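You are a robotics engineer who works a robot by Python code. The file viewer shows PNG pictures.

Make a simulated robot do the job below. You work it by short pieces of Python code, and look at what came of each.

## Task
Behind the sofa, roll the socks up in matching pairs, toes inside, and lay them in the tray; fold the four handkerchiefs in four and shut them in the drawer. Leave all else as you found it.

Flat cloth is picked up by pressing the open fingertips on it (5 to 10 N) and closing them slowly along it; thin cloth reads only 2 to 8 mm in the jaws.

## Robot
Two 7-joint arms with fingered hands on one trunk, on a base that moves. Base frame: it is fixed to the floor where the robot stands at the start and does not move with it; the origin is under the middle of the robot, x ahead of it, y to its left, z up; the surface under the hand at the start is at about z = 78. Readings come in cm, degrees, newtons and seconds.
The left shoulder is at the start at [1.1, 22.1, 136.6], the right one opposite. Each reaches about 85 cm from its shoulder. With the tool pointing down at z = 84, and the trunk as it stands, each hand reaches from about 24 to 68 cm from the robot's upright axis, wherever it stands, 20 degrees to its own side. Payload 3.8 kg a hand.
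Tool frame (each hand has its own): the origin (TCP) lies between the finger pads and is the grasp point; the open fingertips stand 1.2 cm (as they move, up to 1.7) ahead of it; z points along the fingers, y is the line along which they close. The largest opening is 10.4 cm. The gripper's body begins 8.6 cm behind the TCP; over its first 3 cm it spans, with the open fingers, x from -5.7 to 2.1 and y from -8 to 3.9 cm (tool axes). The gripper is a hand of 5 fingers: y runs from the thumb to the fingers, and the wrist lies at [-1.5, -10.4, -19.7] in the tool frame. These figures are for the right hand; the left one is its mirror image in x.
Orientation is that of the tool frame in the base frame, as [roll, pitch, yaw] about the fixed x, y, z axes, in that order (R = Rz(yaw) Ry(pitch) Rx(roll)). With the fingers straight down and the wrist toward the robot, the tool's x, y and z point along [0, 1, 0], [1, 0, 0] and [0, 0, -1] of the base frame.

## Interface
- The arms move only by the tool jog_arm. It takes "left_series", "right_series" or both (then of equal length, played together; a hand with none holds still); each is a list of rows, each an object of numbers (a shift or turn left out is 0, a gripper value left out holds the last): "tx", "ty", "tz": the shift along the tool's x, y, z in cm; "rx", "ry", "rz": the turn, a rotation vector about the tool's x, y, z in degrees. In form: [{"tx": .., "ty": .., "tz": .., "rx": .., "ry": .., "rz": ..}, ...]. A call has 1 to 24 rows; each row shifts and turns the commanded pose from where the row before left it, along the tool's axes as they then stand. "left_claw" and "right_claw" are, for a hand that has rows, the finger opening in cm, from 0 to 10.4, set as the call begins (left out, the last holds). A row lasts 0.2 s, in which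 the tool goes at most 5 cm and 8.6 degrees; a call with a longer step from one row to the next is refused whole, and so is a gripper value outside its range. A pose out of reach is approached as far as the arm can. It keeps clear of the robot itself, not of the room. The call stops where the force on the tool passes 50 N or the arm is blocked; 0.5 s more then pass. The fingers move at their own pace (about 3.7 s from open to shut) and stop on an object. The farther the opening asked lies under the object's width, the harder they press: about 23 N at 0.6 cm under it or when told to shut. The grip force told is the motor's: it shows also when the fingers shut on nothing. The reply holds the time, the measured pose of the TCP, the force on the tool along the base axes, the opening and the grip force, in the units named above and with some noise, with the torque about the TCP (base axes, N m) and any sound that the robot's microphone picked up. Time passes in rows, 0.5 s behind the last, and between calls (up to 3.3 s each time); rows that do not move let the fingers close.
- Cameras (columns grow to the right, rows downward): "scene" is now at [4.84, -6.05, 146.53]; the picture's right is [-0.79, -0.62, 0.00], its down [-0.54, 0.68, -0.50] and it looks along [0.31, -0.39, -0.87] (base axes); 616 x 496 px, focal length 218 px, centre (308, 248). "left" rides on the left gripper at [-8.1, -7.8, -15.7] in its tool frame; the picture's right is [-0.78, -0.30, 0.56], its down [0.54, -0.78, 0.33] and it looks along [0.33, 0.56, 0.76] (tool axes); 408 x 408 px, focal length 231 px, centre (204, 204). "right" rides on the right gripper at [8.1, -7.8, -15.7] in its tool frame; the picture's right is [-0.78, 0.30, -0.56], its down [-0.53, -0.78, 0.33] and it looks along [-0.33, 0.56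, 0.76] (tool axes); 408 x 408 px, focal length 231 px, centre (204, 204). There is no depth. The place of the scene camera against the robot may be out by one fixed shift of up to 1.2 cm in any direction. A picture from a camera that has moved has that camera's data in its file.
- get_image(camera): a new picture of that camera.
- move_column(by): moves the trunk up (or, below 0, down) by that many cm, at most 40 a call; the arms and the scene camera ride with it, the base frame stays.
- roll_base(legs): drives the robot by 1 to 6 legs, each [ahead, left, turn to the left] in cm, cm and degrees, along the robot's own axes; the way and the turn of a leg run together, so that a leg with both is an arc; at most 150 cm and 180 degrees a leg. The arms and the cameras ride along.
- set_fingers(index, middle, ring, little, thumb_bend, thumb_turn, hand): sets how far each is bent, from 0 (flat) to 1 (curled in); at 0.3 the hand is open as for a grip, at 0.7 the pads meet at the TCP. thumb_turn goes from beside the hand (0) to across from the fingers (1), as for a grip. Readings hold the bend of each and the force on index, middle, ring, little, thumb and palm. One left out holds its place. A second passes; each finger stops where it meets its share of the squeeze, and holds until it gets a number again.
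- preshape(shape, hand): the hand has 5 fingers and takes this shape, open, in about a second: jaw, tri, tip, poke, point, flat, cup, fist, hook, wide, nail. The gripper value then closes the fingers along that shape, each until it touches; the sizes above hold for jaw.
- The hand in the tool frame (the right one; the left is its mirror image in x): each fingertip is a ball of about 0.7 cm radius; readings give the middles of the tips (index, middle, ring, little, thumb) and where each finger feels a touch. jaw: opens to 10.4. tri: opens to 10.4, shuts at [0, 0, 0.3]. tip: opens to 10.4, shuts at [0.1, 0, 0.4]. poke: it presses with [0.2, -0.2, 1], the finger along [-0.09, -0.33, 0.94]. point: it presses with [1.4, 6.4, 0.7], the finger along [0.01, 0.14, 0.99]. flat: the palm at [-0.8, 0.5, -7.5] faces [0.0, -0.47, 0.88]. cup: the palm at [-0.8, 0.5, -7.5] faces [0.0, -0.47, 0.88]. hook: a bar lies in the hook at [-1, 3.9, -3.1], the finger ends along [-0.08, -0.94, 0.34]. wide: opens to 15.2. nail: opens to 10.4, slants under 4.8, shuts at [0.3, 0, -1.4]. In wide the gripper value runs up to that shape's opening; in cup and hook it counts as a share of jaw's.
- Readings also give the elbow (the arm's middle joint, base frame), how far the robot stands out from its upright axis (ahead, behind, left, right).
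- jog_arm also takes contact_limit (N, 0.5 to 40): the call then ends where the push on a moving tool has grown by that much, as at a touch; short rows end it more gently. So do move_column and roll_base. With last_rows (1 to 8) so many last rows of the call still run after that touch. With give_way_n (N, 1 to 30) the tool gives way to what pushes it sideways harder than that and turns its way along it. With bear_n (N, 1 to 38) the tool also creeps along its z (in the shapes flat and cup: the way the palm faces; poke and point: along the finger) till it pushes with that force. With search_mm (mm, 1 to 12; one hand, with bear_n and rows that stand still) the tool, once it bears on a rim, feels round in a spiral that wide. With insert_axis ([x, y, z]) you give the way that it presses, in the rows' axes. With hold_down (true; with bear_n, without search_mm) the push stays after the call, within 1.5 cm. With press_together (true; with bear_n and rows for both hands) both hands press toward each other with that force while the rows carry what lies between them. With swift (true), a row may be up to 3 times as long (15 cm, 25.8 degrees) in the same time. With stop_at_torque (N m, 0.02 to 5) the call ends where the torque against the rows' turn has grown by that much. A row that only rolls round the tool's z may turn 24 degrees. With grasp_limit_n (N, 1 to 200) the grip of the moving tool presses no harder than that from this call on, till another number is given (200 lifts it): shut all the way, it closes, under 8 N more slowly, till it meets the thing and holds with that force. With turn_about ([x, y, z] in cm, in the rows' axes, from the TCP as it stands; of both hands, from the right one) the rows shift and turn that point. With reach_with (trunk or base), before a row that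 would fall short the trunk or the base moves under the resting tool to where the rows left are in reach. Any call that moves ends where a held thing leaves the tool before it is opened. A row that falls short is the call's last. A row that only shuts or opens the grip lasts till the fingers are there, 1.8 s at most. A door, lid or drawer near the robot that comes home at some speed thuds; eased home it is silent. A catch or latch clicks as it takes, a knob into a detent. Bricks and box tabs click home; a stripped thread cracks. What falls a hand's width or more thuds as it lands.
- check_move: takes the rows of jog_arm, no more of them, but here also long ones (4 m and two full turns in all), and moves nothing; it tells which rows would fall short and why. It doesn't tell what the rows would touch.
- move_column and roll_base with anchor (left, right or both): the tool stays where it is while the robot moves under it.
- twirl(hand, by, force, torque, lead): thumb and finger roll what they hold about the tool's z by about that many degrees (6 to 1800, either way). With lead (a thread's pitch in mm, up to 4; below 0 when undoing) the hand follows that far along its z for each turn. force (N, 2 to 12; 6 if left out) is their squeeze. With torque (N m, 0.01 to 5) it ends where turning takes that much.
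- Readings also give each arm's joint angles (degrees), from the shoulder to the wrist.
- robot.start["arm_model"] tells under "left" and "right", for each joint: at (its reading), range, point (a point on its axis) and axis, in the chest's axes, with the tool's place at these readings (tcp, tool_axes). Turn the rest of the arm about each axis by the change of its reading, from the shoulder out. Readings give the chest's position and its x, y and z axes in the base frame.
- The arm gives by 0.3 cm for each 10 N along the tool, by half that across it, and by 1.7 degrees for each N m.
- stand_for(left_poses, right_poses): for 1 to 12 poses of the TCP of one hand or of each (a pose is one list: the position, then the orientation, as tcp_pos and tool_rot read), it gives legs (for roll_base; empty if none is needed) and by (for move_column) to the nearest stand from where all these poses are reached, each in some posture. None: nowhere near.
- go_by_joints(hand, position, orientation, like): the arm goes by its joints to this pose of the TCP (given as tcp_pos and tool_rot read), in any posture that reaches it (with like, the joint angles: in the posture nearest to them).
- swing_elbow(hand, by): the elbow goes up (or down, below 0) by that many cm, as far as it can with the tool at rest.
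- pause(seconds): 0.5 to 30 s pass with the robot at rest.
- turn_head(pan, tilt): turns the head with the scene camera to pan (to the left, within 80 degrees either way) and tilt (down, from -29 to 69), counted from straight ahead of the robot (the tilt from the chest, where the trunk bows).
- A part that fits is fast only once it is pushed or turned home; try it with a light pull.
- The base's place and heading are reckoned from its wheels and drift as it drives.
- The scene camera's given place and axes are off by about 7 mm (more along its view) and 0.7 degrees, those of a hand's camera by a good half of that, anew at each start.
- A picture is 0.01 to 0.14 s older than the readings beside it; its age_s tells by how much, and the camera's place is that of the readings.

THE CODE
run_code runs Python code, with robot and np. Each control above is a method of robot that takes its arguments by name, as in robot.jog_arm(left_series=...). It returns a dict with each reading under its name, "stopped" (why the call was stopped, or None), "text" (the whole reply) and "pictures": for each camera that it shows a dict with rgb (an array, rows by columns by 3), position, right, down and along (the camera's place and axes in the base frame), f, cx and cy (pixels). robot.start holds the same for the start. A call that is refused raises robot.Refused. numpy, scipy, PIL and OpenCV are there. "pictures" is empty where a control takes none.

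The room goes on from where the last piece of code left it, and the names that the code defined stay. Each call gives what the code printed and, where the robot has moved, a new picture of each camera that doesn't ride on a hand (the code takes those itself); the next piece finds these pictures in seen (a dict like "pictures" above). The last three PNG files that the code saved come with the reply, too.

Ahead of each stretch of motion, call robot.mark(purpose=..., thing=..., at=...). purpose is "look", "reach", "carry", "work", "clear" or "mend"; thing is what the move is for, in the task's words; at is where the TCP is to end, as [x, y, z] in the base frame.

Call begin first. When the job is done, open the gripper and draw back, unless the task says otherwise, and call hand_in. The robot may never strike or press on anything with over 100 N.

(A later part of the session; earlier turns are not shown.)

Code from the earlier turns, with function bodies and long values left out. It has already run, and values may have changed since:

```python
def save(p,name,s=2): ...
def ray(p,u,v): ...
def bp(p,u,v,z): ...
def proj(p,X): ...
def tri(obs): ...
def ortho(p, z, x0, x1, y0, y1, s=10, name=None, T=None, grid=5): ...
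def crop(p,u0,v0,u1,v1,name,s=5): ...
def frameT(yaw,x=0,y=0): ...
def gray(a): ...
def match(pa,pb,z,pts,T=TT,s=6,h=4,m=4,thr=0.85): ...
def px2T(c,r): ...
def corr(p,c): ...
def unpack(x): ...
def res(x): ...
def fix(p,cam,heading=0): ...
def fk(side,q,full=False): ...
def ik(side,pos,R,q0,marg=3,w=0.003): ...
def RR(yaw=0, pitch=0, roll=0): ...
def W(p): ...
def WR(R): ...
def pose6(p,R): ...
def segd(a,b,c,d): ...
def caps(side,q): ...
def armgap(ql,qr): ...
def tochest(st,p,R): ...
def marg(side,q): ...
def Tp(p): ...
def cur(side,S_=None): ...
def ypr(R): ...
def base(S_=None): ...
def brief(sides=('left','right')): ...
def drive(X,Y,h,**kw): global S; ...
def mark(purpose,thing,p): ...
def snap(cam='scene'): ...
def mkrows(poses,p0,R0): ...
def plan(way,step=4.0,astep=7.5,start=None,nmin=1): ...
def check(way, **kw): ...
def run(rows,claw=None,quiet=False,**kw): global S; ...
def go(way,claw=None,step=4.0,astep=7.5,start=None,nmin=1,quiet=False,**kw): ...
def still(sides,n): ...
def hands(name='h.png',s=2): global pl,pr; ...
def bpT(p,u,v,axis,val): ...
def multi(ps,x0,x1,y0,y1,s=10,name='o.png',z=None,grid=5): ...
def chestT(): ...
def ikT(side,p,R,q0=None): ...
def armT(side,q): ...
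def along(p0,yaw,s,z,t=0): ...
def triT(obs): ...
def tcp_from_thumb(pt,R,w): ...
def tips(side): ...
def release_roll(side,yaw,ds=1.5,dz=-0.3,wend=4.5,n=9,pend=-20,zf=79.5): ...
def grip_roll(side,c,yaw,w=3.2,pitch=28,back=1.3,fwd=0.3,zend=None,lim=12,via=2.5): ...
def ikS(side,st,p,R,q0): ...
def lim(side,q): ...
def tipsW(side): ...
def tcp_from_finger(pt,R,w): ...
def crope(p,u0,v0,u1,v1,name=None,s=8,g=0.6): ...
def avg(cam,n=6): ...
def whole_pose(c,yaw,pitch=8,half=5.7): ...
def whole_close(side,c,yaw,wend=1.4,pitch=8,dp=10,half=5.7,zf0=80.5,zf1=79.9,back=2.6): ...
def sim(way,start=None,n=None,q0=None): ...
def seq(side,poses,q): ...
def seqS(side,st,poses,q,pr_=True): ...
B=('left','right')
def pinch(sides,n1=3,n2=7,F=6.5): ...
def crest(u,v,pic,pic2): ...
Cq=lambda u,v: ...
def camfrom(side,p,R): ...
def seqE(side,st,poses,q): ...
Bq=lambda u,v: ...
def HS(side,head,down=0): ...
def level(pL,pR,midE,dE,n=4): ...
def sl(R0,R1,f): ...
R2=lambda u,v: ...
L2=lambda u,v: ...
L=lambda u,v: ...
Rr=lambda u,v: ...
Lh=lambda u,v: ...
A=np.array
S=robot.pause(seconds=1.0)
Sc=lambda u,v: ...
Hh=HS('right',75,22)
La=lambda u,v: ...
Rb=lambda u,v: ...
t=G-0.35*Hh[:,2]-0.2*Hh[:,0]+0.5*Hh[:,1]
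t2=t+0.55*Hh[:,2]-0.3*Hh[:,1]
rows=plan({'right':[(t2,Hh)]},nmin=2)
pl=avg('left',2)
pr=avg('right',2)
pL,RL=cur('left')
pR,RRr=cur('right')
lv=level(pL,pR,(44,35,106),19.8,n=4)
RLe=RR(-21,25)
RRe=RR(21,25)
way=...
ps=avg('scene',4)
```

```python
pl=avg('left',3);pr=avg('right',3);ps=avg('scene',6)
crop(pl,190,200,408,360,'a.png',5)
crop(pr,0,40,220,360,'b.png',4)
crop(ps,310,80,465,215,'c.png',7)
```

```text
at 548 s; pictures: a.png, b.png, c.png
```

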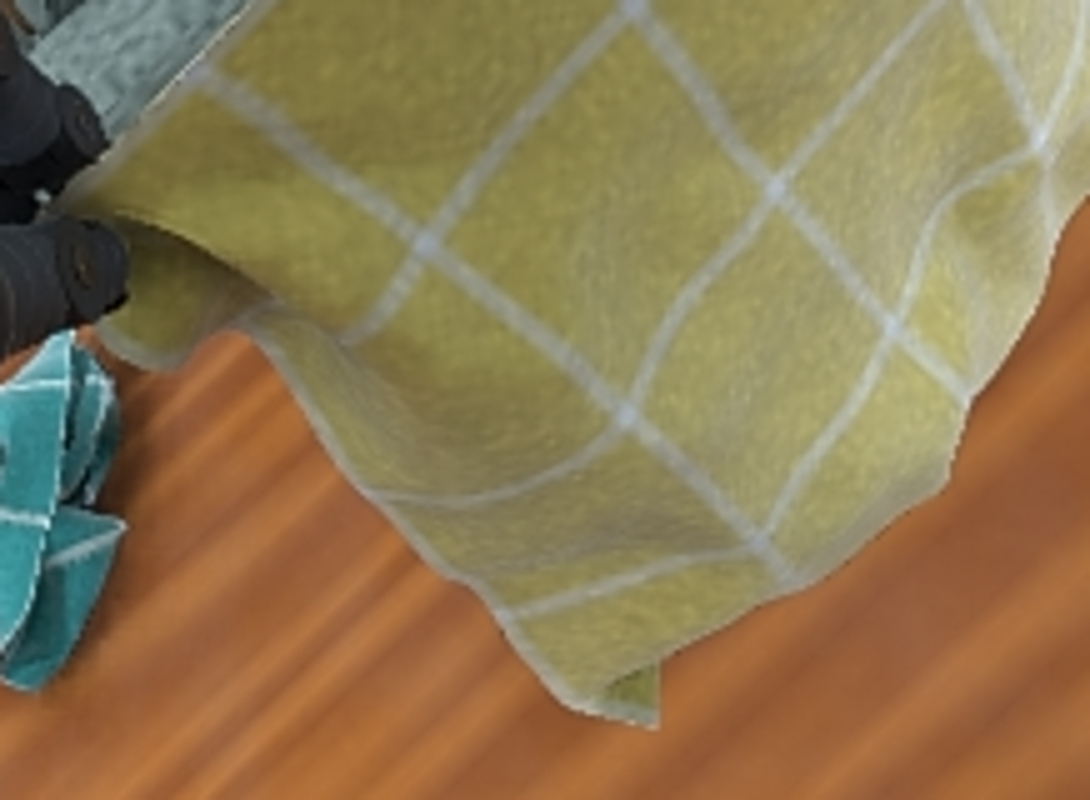

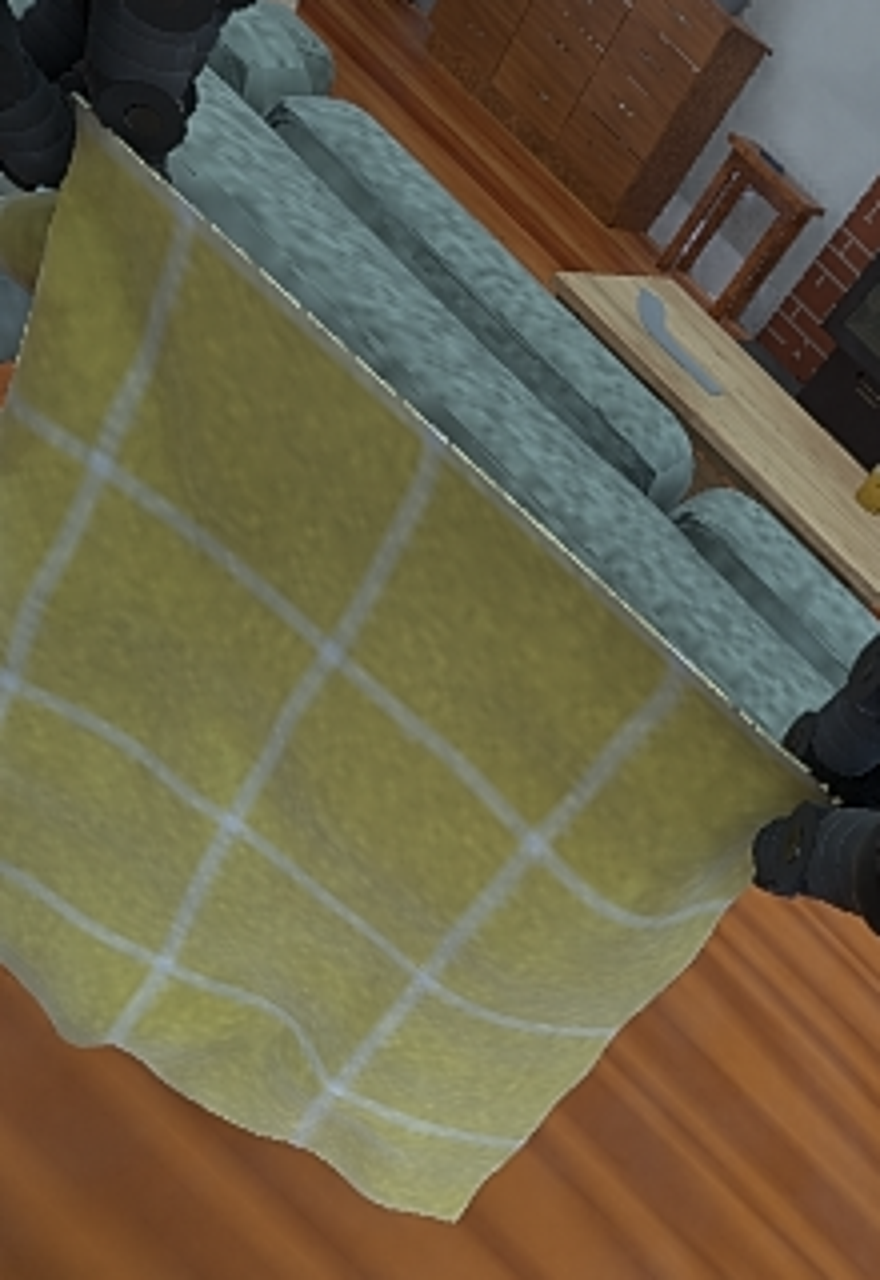

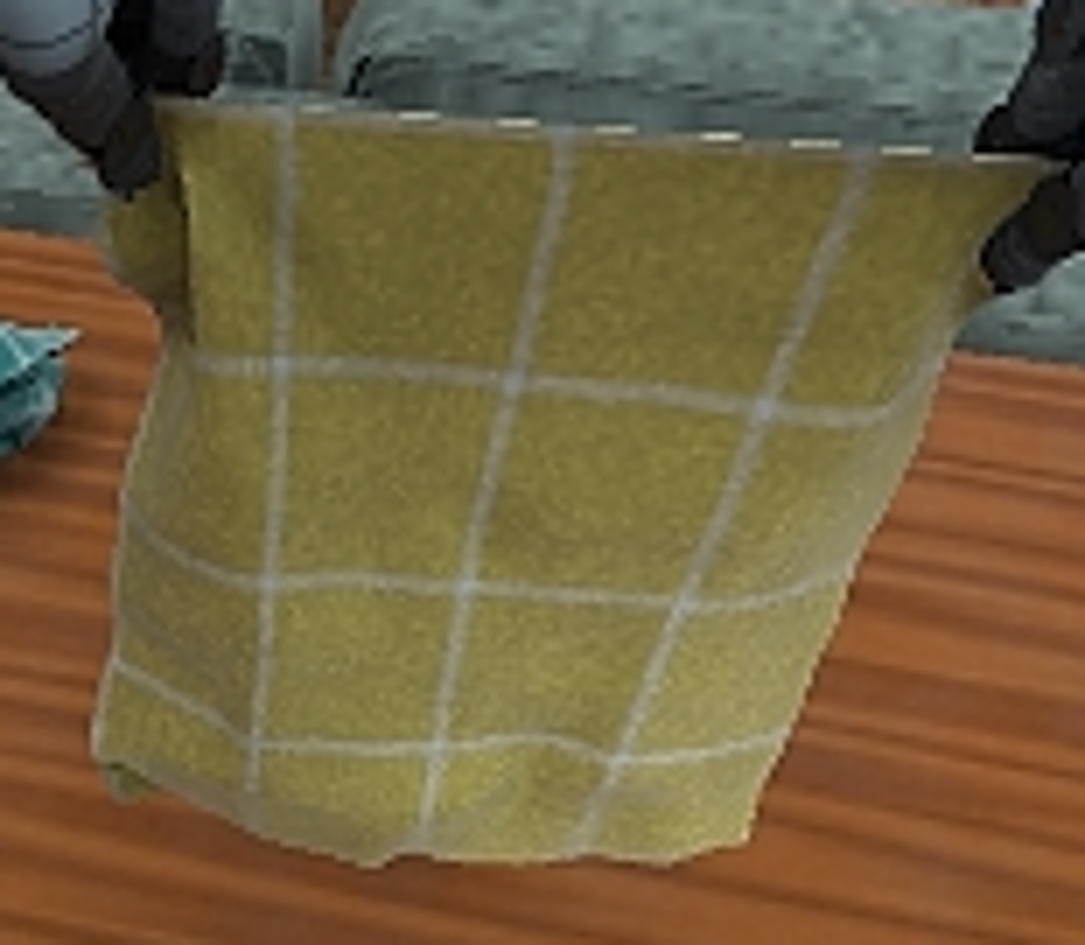

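```python
La=lambda u,v:(pl,190+u/5,200+v/5)
Rb=lambda u,v:(pr,u/4,40+v/4)
Sc=lambda u,v:(ps,310+u/7,80+v/7)
for n,o in dict(t1=[La(200,70),Rb(185,220),Sc(288,108)],t2=[Rb(435,440),Sc(565,128)],t3=[Rb(682,672),Sc(865,148)],
 a1=[La(427,242),Rb(98,463),Sc(280,367)],a2=[La(632,5),Rb(330,652),Sc(513,382)],a3=[Rb(535,845),Sc(762,408)],
 m1=[La(626,413),Rb(8,682),Sc(268,584)],m2=[La(775,188),Rb(230,822),Sc(465,588)],m3=[Rb(422,978),Sc(683,605)],mL=[La(368,493),Sc(122,505)],mR=[Rb(612,1032),Sc(850,572)],
 b1=[La(760,543),Sc(255,745)],b2=[La(892,326),Rb(162,965),Sc(437,748)],b3=[La(1040,148),Rb(332,1090),Sc(618,762)],bL=[La(505,615),Sc(115,662)],bR=[Rb(522,1142),Sc(782,738)],
 e1=[La(790,585),Sc(250,800)],e2=[La(968,400),Rb(115,1043),Sc(425,850)],e3=[Rb(297,1143),Sc(580,855)],cR=[Rb(457,1220),Sc(748,838)],cL=[La(657,727),Sc(125,800)],kL=[La(575,705),Sc(95,760)],bulge=[La(945,487),Rb(72,1042),Sc(375,865)]).items(): print(n,*triT(o))
```

```text
t1 [ 43.13  41.71 106.73] 1.3
t2 [ 43.59  35.61 106.76] 1.1
t3 [ 43.97  29.1  106.76] 0.5
a1 [ 42.47  40.95 101.12] 2.9
a2 [ 43.41  35.07 100.88] 1.5
a3 [ 43.9   28.88 100.59] 1.3
m1 [41.7  40.31 94.85] 3.0
m2 [43.05 34.74 94.7 ] 2.2
m3 [43.88 28.66 94.37] 1.7
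mL [45.51 45.43 93.52] 1.7
mR [47.37 23.67 93.6 ] 1.6
b1 [41.88 39.82 87.95] 1.8
b2 [42.87 34.12 88.45] 2.3
b3 [43.68 28.38 88.23] 1.6
bL [44.76 45.27 87.73] 1.3
bR [47.39 22.83 86.81] 1.1
e1 [42.32 39.74 84.8 ] 1.1
e2 [42.44 33.64 84.39] 3.7
e3 [44.91 28.04 82.26] 1.7
cR [46.27 22.44 83.06] 1.0
cL [43.01 44.41 82.85] 0.3
kL [44.55 45.78 83.02] 1.1
bulge [42.57 35.08 82.49] 1.5
at 548 s; pictures: none, as the robot has not moved
```

```python
def both(pts,yc=35.0,d=19.2,yaw=21):
    return {'left':[(A([x,yc+d/2,z]),RR(-yaw,p)) for x,z,p in pts],'right':[(A([x,yc-d/2,z]),RR(yaw,p)) for x,z,p in pts]}
w0=both([(38.5,102.6,8)]);w1=both([(45,99.4,8),(52,93.6,10),(58,88.2,14)])
Q=sim({s:w0[s]+w1[s] for s in B},n=2)
```

```text
0 l [ 40.  45. 105.] e0.0 12j4 [ 53  43 -35 132  40 -84  39] r [ 40.  25. 105.] e0.0 11j4 [ 66  57 -49 133  47 -72  47] gap 8.2
 2 l [ 40.  45. 102.] e0.0 17j4 [ 56  40 -39 127  44 -90  38] r [ 40.  25. 102.] e0.0 16j4 [ 68  53 -52 128  52 -79  44] gap 6.2
 4 l [47. 45. 98.] e0.0 32j4 [ 56  36 -42 112  40 -80  30] r [47. 25. 98.] e0.0 32j4 [ 67  46 -55 112  48 -71  37] gap 6.3
 6 l [52. 45. 93.] e0.0 46j4 [ 56  32 -45  98  37 -68  25] r [52. 25. 93.] e0.0 45j4 [ 65  41 -58  99  44 -61  32] gap 6.6
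 8 l [58. 45. 88.] e0.0 50j2 [ 55  27 -47  83  34 -54  20] r [58. 25. 88.] e0.0 57j2 [ 64  34 -60  84  41 -48  27] gap 7.2
 8 l [58. 45. 88.] e0.0 50j2 [ 55  27 -47  83  34 -54  20] r [58. 25. 88.] e0.0 57j2 [ 64  34 -60  84  41 -48  27] gap 7.2
at 548 s; pictures: none, as the robot has not moved
```

```python
mark('work','yellow handkerchief',(58,44.6,88.2))
go(both([(38.5,102.5,8)]),step=1.8,quiet=True)
go(both([(42,101.0,8),(46.5,98.5,8)]),step=1.6)
print(S['left_fingertips'][4],S['right_fingertips'][4])
ps=avg('scene',3);hands()
crop(ps,290,80,465,235,'c.png',6)
```

```text
t 551.0 stopped: None base [-8.9 36.1 -0.1] chest [ -8.1  35.9 116.4] bow 7.3
  left [46.54 44.56 98.45] ypr [-21.    7.9   0.2] F [-0.2 -0.3 -0.5] w 0.0 g 13.0 ff [0.0, 0.1, 0.1, 0.0, 0.0, 0.1] q [57, 35, -42, 112, 40, -81, 30]
  right [46.54 25.41 98.49] ypr [20.7  7.9 -0.1] F [ 0.4 -0.4  0. ] w 0.0 g 13.0 ff [0.0, 0.1, 0.0, 0.2, 0.0, 0.0] q [68, 46, -55, 113, 49, -72, 37]
  ! left joints allow a turn about the tool's z of: [190.0, -60.0]
  ! right joints allow a turn about the tool's z of: [140.0, -190.0]
[0.18, -0.78, 0.28] [-0.07, -0.57, 0.38]
at 551 s; pictures: scene, h.png, c.png
```

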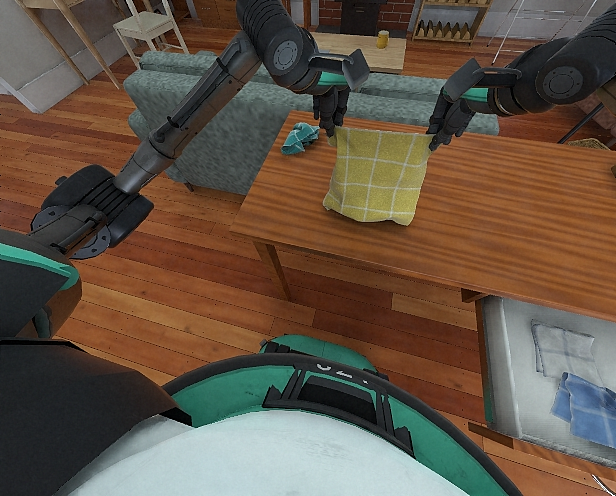

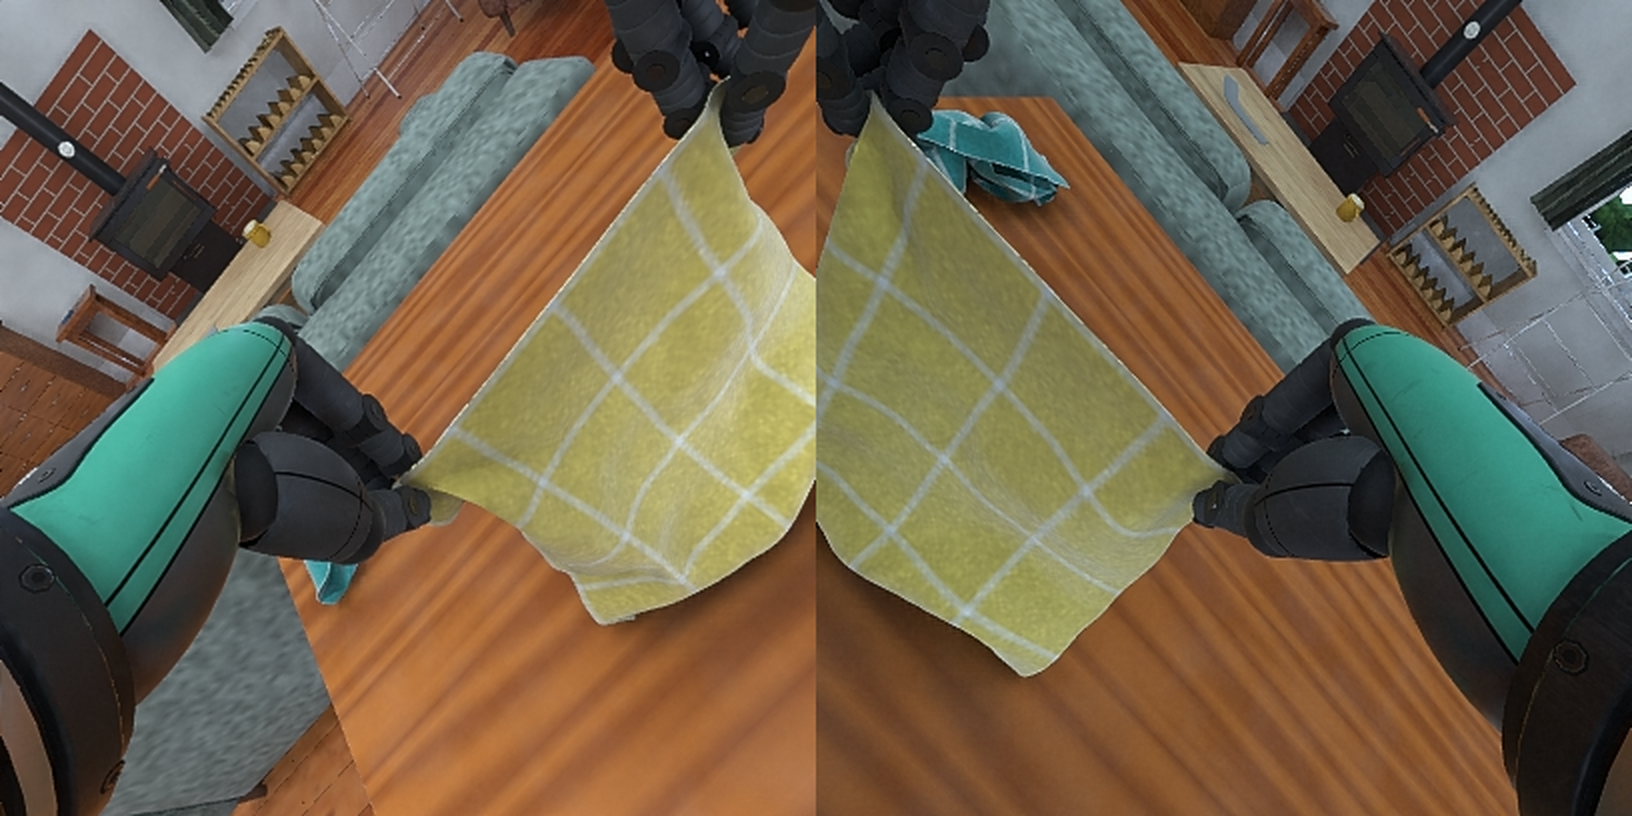

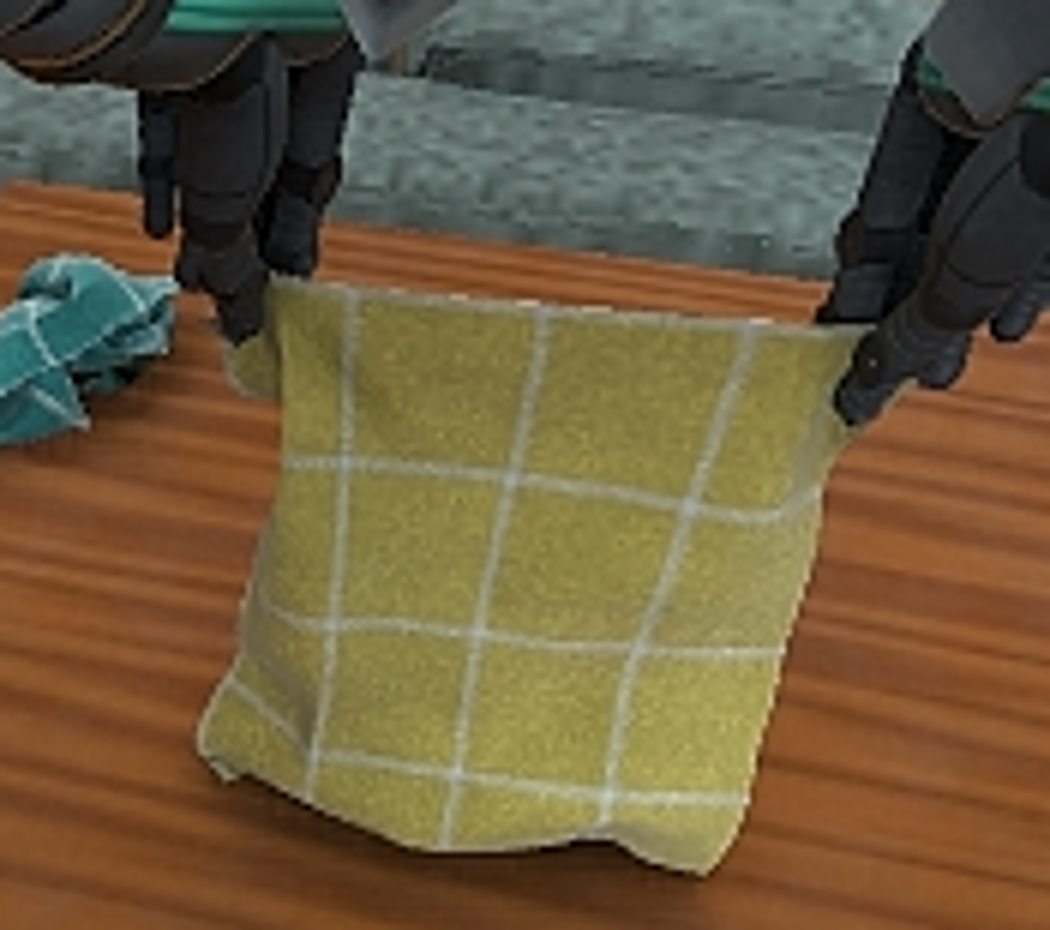

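```python
go(both([(54,98.4,10)]),step=1.8)
print(S['left_fingertips'][4],S['right_fingertips'][4])
ps=avg('scene',3);hands()
crop(ps,290,80,465,235,'c.png',6)
```

```text
t 552.9 stopped: None base [-8.9 36.1 -0.1] chest [ -8.1  35.9 116.4] bow 7.3
  left [54.03 44.56 98.49] ypr [-21.2  10.    0. ] F [-0.3 -0.6 -0.4] w 0.0 g 13.4 ff [0.0, 0.0, 0.0, 0.0, 0.0, 0.0] q [62, 29, -42, 95, 40, -74, 22]
  right [53.97 25.46 98.37] ypr [21.1  9.8 -0.1] F [-0.1 -0.1  0. ] w 0.0 g 12.4 ff [0.0, 0.0, 0.1, 0.0, 0.1, 0.0] q [71, 38, -56, 95, 49, -66, 28]
  ! left joints allow a turn about the tool's z of: [100.0, -80.0]
  ! right joints allow a turn about the tool's z of: [140.0, -100.0]
[0.18, -0.78, 0.28] [-0.07, -0.57, 0.38]
at 553 s; pictures: scene, h.png, c.png
```

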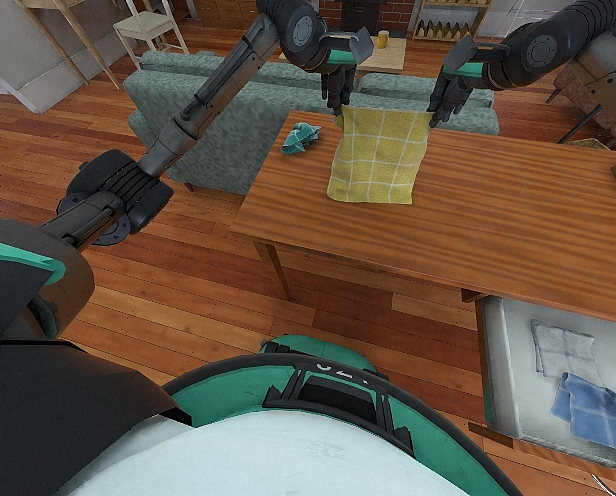

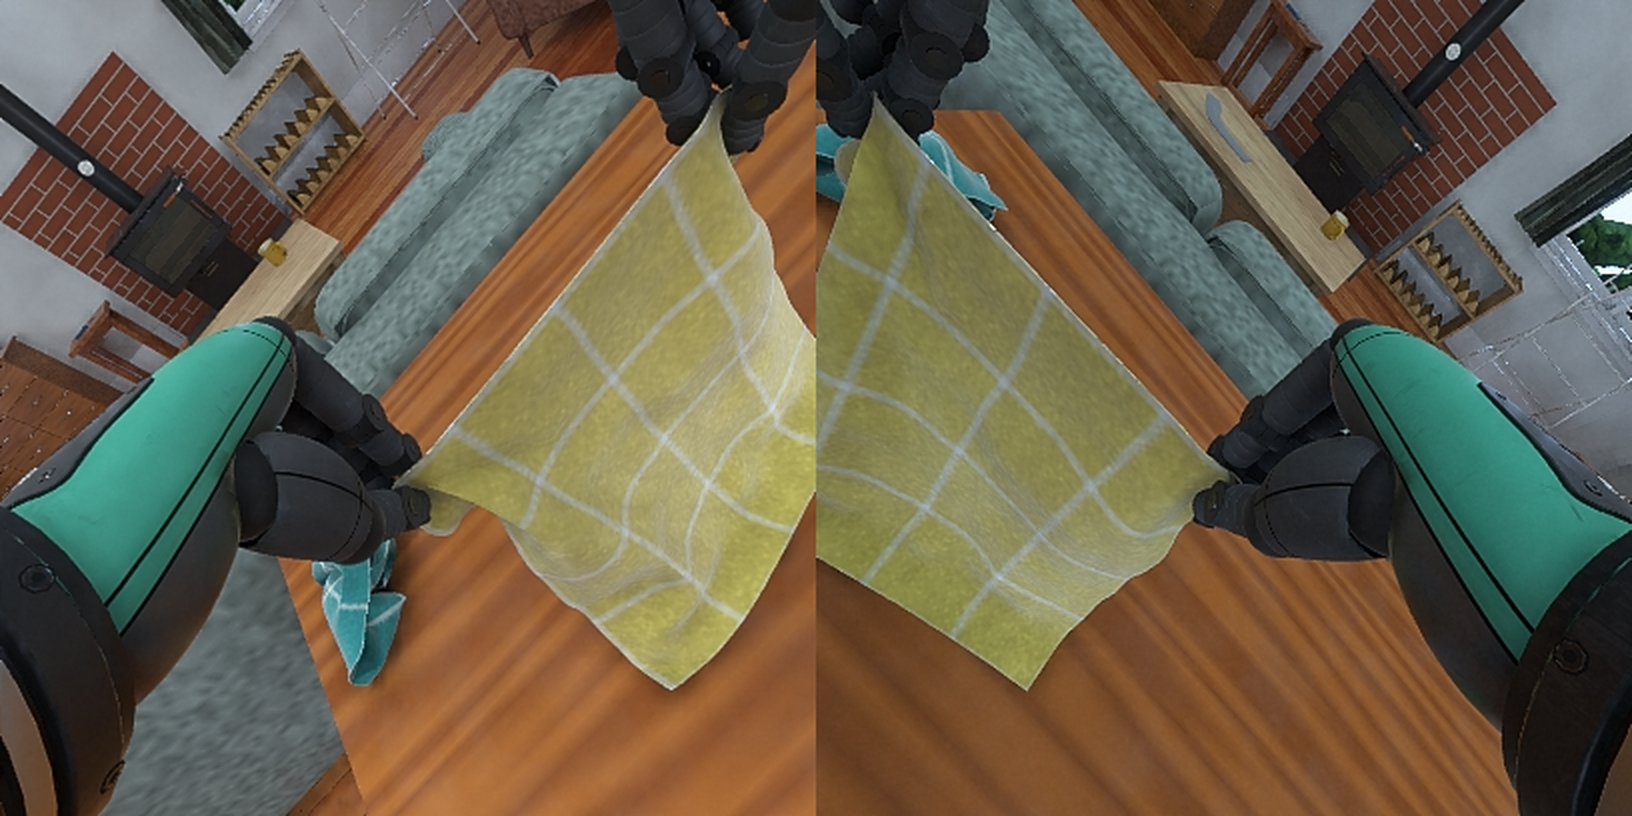

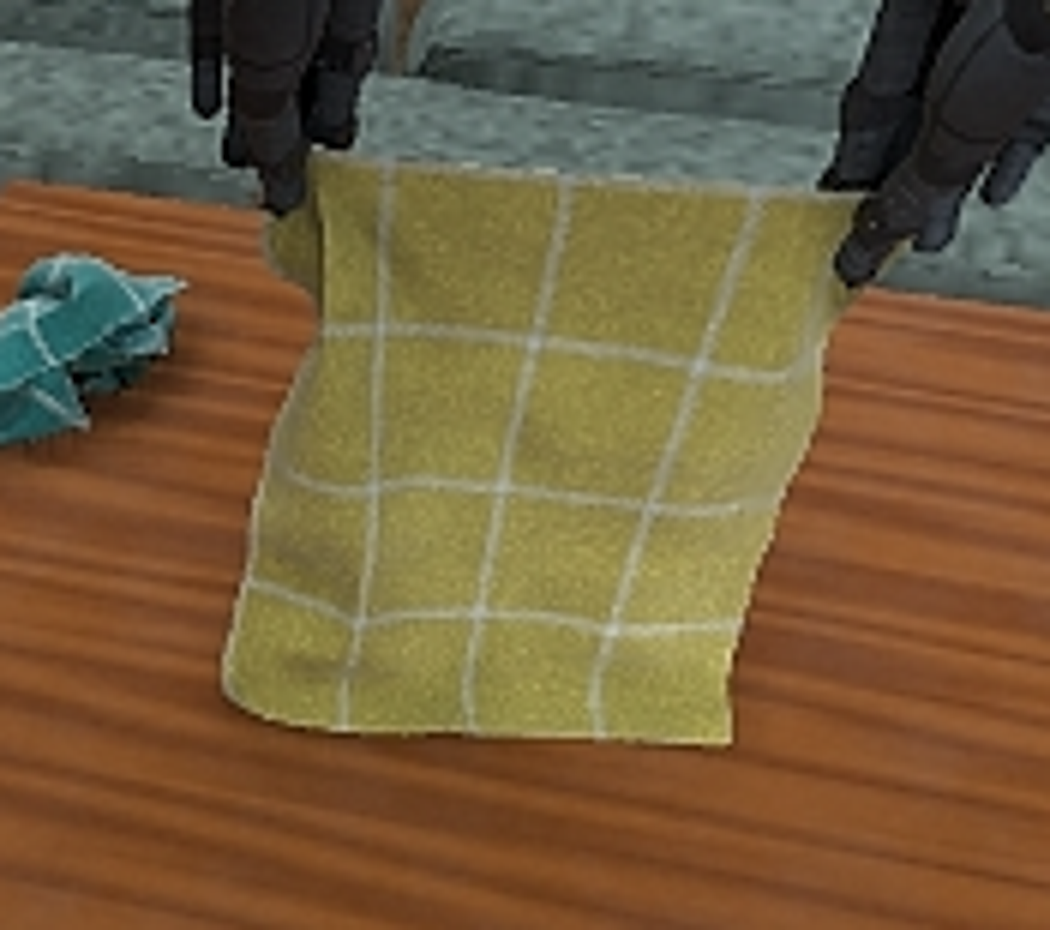

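```python
cL=bpT(pl,336,344.5,2,78.1);cR=bpT(pr,106,345,2,78.1);print(cL.round(1),cR.round(1))
print(bpT(pl,370,310,2,78.1).round(1),bpT(pr,69,319,2,78.1).round(1),bpT(pr,24,291,2,78.1).round(1))
print(triT([(pl,336,344.5),(ps,290+228/6,80+695/6)]))
```

```text
[46.5 44.8 78.1] [49.5 21.9 78.1]
[46.5 39.2 78.1] [48.6 27.5 78.1] [47.4 33.3 78.1]
(array([46.5 , 44.85, 78.15]), np.float64(0.6))
at 553 s; pictures: none, as the robot has not moved
```

```python
def bothF(pts,O,h,d=19.2,yaw=21):
    out={'left':[],'right':[]}
    for uu,vv,z,p,hh in pts:
        a=np.radians(h);m=A(O)+uu*A([np.cos(a),np.sin(a)])+vv*A([-np.sin(a),np.cos(a)])
        b=np.radians(hh);v=A([-np.sin(b),np.cos(b)])
        out['left'].append((A([*(m+v*d/2),z]),RR(-yaw+hh,p)));out['right'].append((A([*(m-v*d/2),z]),RR(yaw+hh,p)))
    return out
O=(47.7,33.3)
way=bothF([(11.0,0.2,93.6,13,4),(16.2,-0.3,88.2,16,6.5)],O,7)
Q=sim(way,n=2)
go(way,step=1.8)
ps=avg('scene',4);hands()
crop(ps,290,80,465,235,'c.png',6)
multi([ps,pl,pr],40,70,16,52,s=15,name='o.png',z=78.1)
```

```text
0 l [56. 44. 96.] e0.0 46j6 [ 61  27 -44  91  36 -69  23] r [57. 25. 96.] e0.0 56j6 [ 70  36 -56  88  50 -59  22] gap 6.8
 2 l [60. 44. 91.] e0.0 46j2 [ 59  23 -46  79  30 -57  24] r [62. 25. 91.] e0.0 51j2 [ 69  28 -57  70  54 -46   8] gap 7.3
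 3 l [63. 45. 88.] e0.0 42j2 [ 60  19 -46  70  28 -51  24] r [65. 25. 88.] e0.0 46j2 [ 70  23 -57  57  59 -40  -2] gap 7.5
t 555.6 stopped: None base [-8.9 36.1 -0.1] chest [ -8.1  35.9 116.4] bow 7.3
  left [62.77 44.48 88.21] ypr [-14.4  16.2  -0.2] F [-0.1 -1.1 -0.1] w 0.0 g 12.8 ff [0.0, 0.0, 0.1, 0.0, 0.0, 0.0] q [60, 20, -46, 70, 28, -50, 24]
  right [64.89 25.45 88.22] ypr [27.5 16.  -0.1] F [0.1 0.6 0.1] w 0.0 g 12.5 ff [0.0, 0.0, 0.0, 0.0, 0.1, 0.0] q [70, 23, -58, 58, 60, -39, -1]
  ! left joints allow a turn about the tool's z of: [60.0, -90.0]
  ! right joints allow a turn about the tool's z of: [90.0, -30.0]
at 556 s; pictures: scene, h.png, c.png, o.png
```

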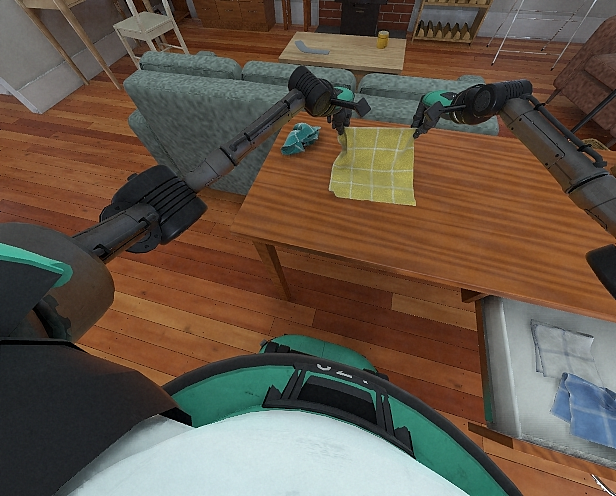

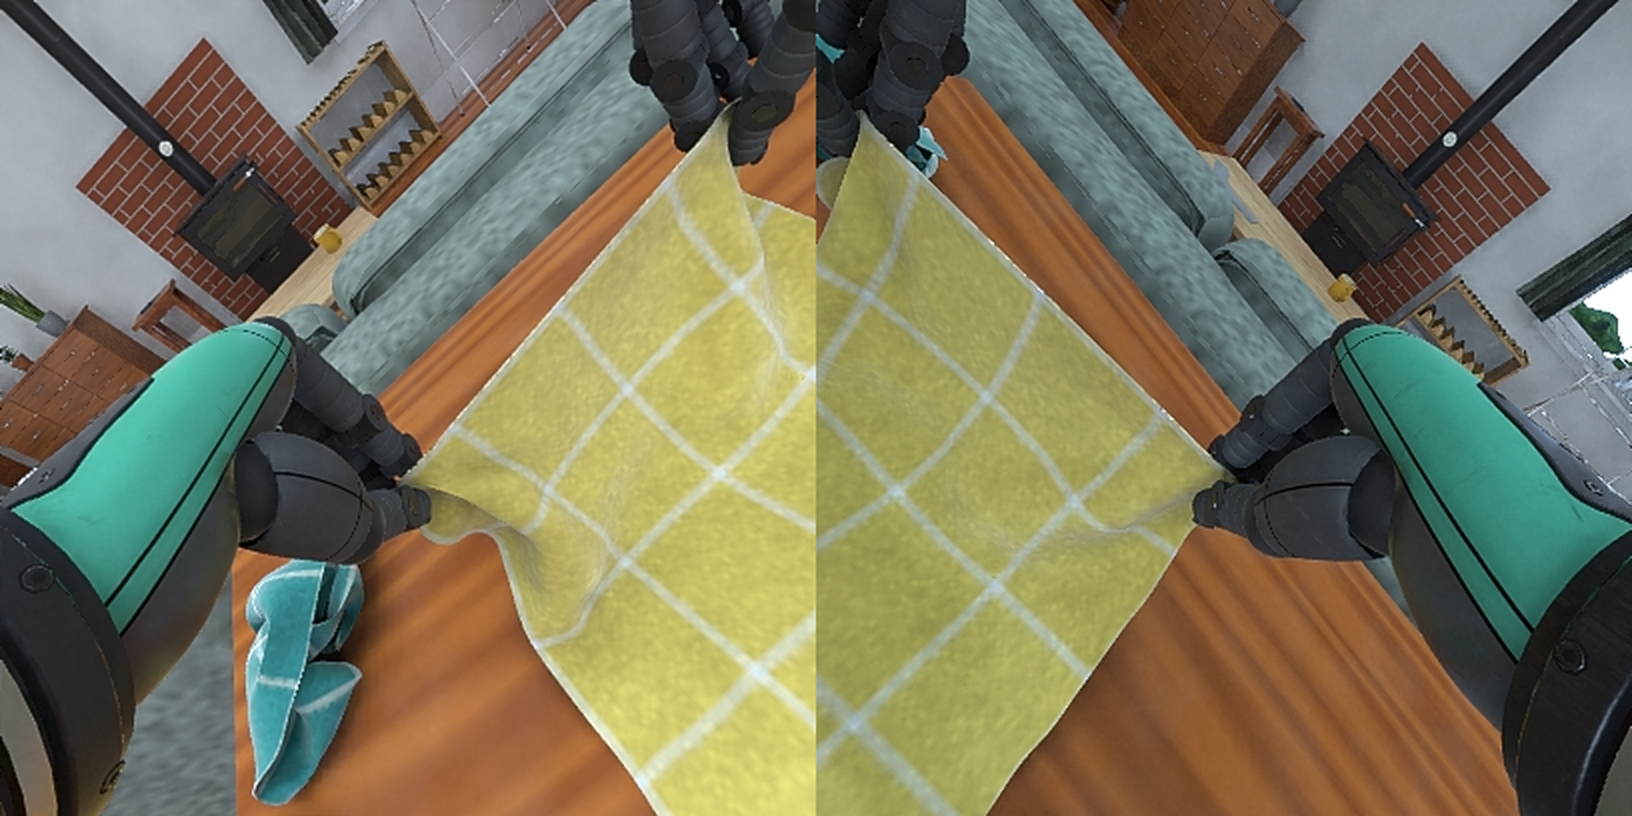

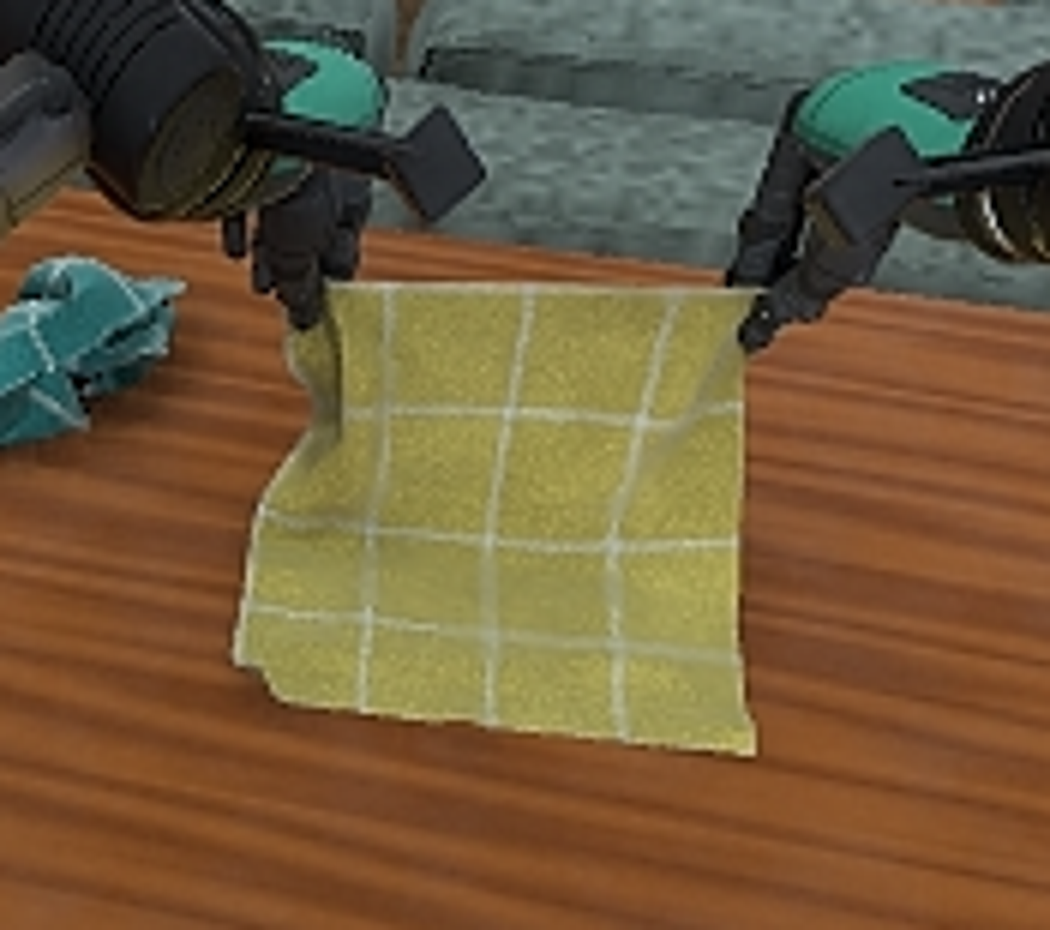

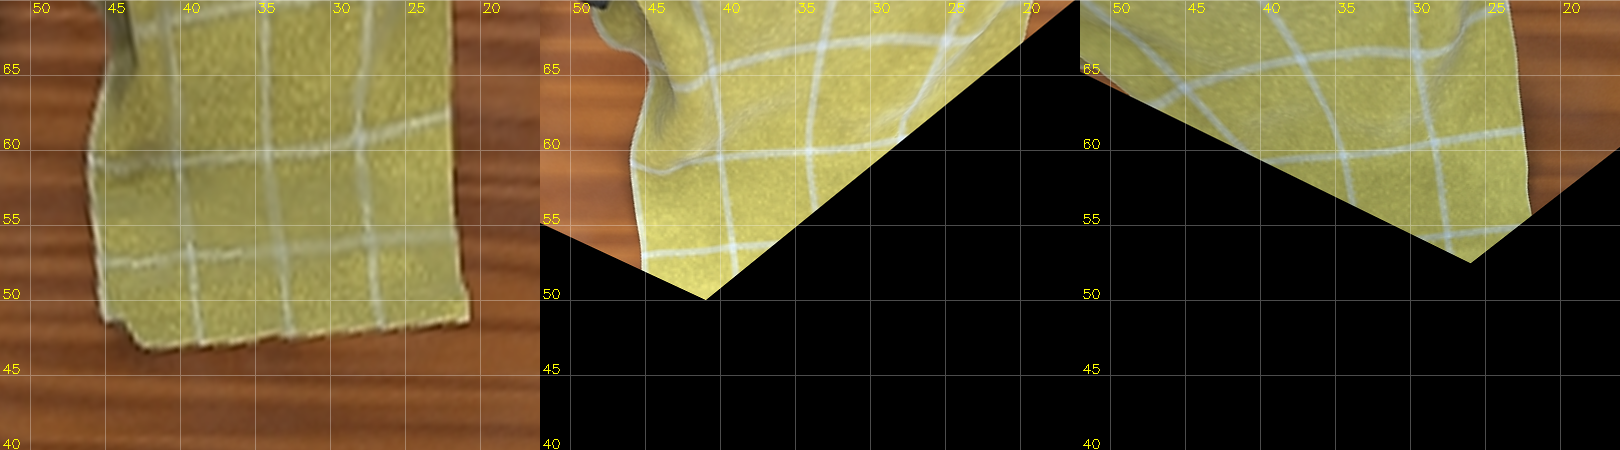

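```python
ps=avg('scene',12)
crop(ps,315,165,365,210,'c.png',18)
```

```text
at 556 s; pictures: c.png
```

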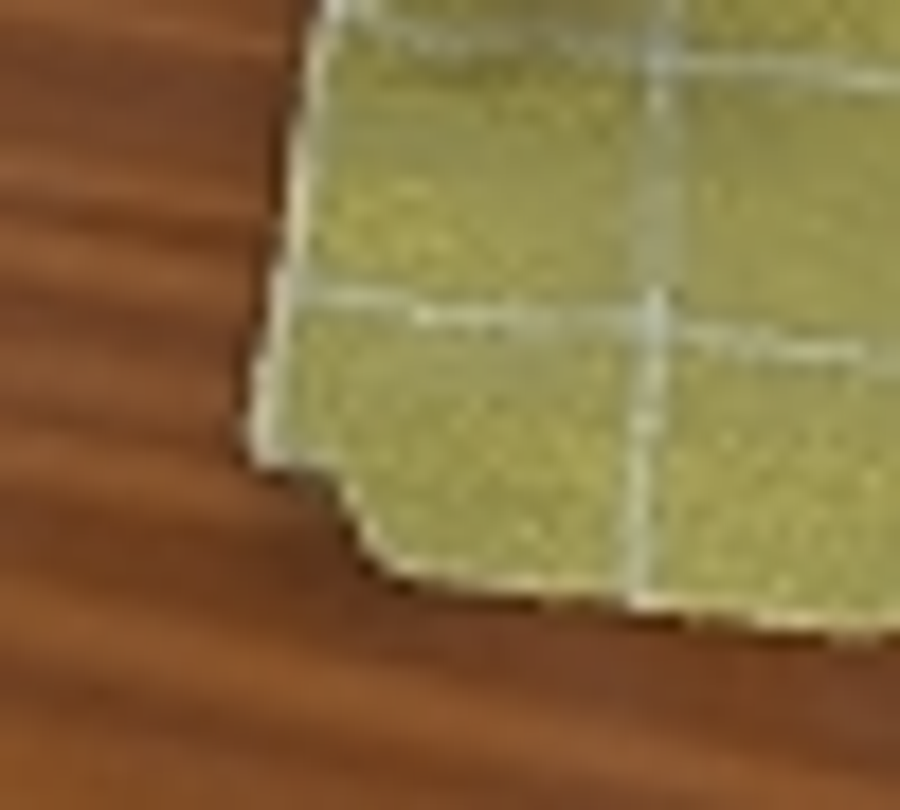

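```python
O=(47.8,32.9)
way=bothF([(10.6,-0.6,88.5,22,6.3),(6.0,-0.65,84.2,29,6.3),(1.5,-0.65,79.9,36,6.3)],O,6.3)
Q=sim(way,n=2)
mark('work','yellow handkerchief',way['left'][-1][0])
go(way,step=1.7)
ps=avg('scene',4);hands()
multi([ps,pl,pr],40,70,16,52,s=15,name='o.png',z=78.5)
```

```text
0 l [59. 43. 88.] e0.0 47j2 [ 53  24 -46  84  20 -52  31] r [61. 24. 88.] e0.0 56j2 [ 63  33 -56  75  52 -38   8] gap 8.2
 2 l [54. 43. 85.] e0.0 46j4 [ 37  28 -44  98   3 -45  41] r [56. 23. 85.] e0.0 53j4 [ 46  41 -50  91  37 -28  19] gap 9.3
 4 l [48. 42. 80.] e0.0 42j4 [ 18  25 -39 102 -22 -33  52] r [50. 23. 80.] e0.0 47j4 [ 24  40 -37  97  21 -14  21] gap 10.2
 4 l [48. 42. 80.] e0.0 42j4 [ 18  25 -39 102 -22 -33  52] r [50. 23. 80.] e0.0 47j4 [ 24  40 -37  97  21 -14  21] gap 10.2
t 558.6 stopped: None base [-8.9 36.1 -0.1] chest [ -8.1  35.9 116.5] bow 7.3
  left [48.28 41.97 79.83] ypr [-14.7  35.9   0.2] F [-0.2 -1.  -0.4] w 0.0 g 12.6 ff [0.0, 0.1, 0.0, 0.1, 0.0, 0.0] q [20, 27, -41, 102, -23, -34, 55]
  right [50.44 22.86 79.91] ypr [27.  36.2  0.4] F [0.1 0.1 0. ] w 0.0 g 12.5 ff [0.0, 0.1, 0.0, 0.0, 0.1, 0.0] q [25, 41, -39, 96, 17, -14, 26]
  ! left joints allow a turn about the tool's z of: [320.0, -70.0]
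  ! right joints allow a turn about the tool's z of: [60.0, -290.0]
at 559 s; pictures: scene, h.png, o.png
```

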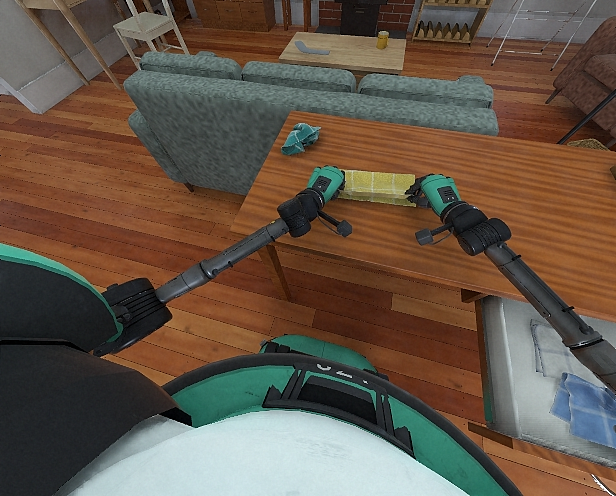

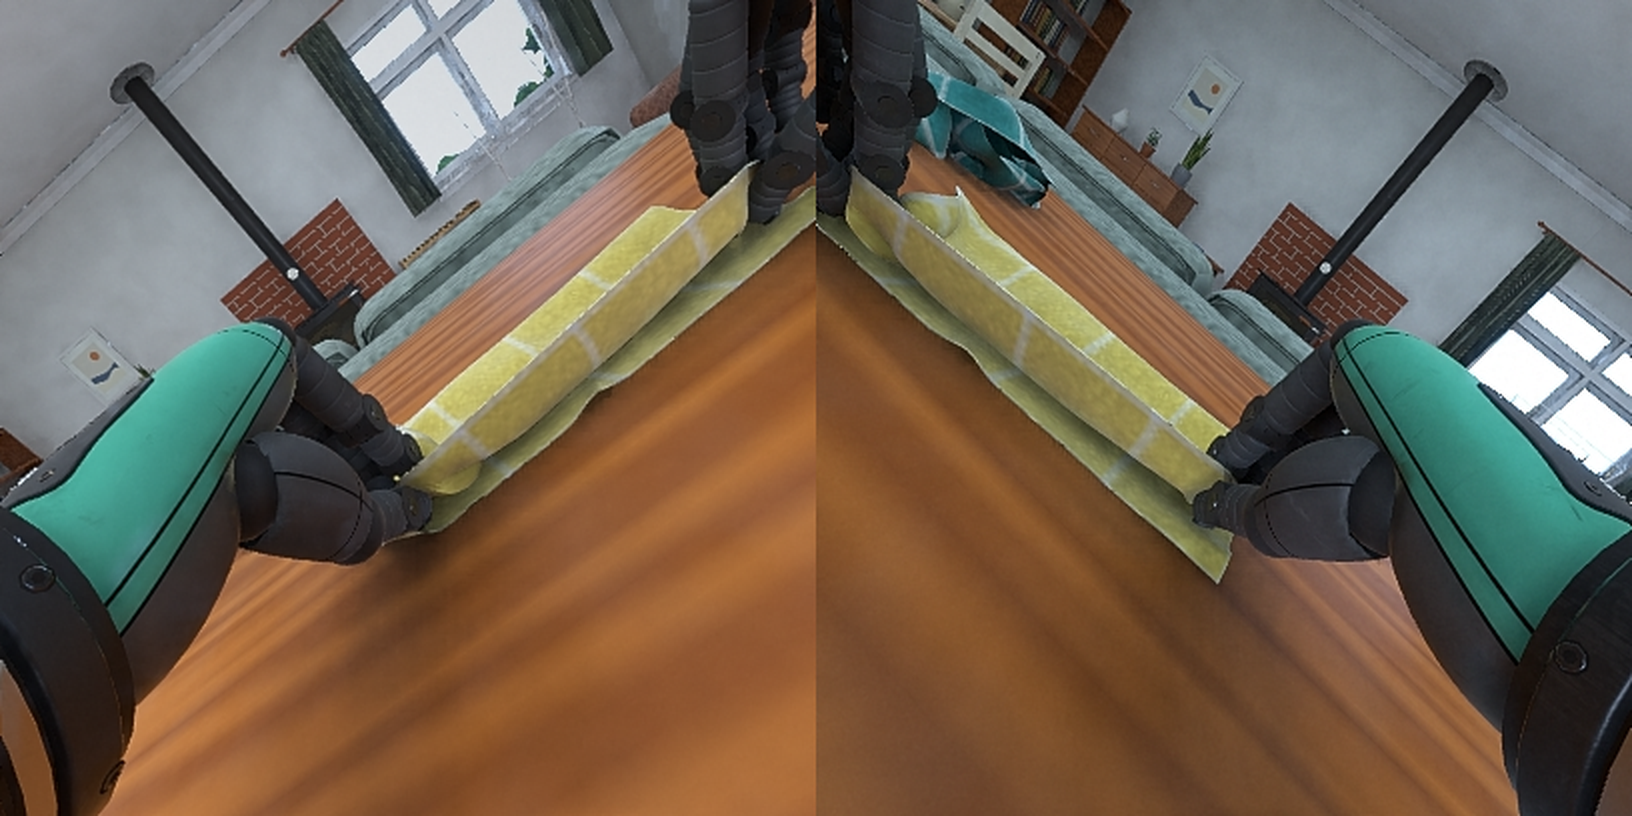

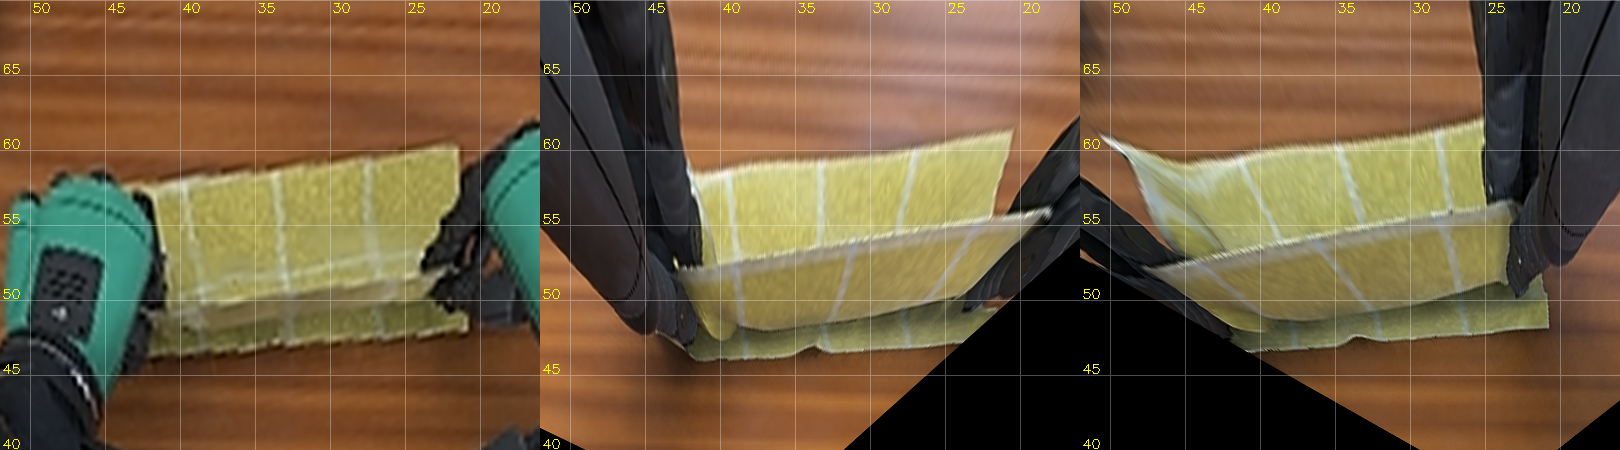

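```python
ps=avg('scene',12);pl=avg('left',3);pr=avg('right',3)
crop(ps,335,160,425,215,'c.png',12)
crop(pl,190,70,408,280,'a.png',5)
crop(pr,0,70,220,300,'b.png',5)
```

```text
at 559 s; pictures: c.png, a.png, b.png
```

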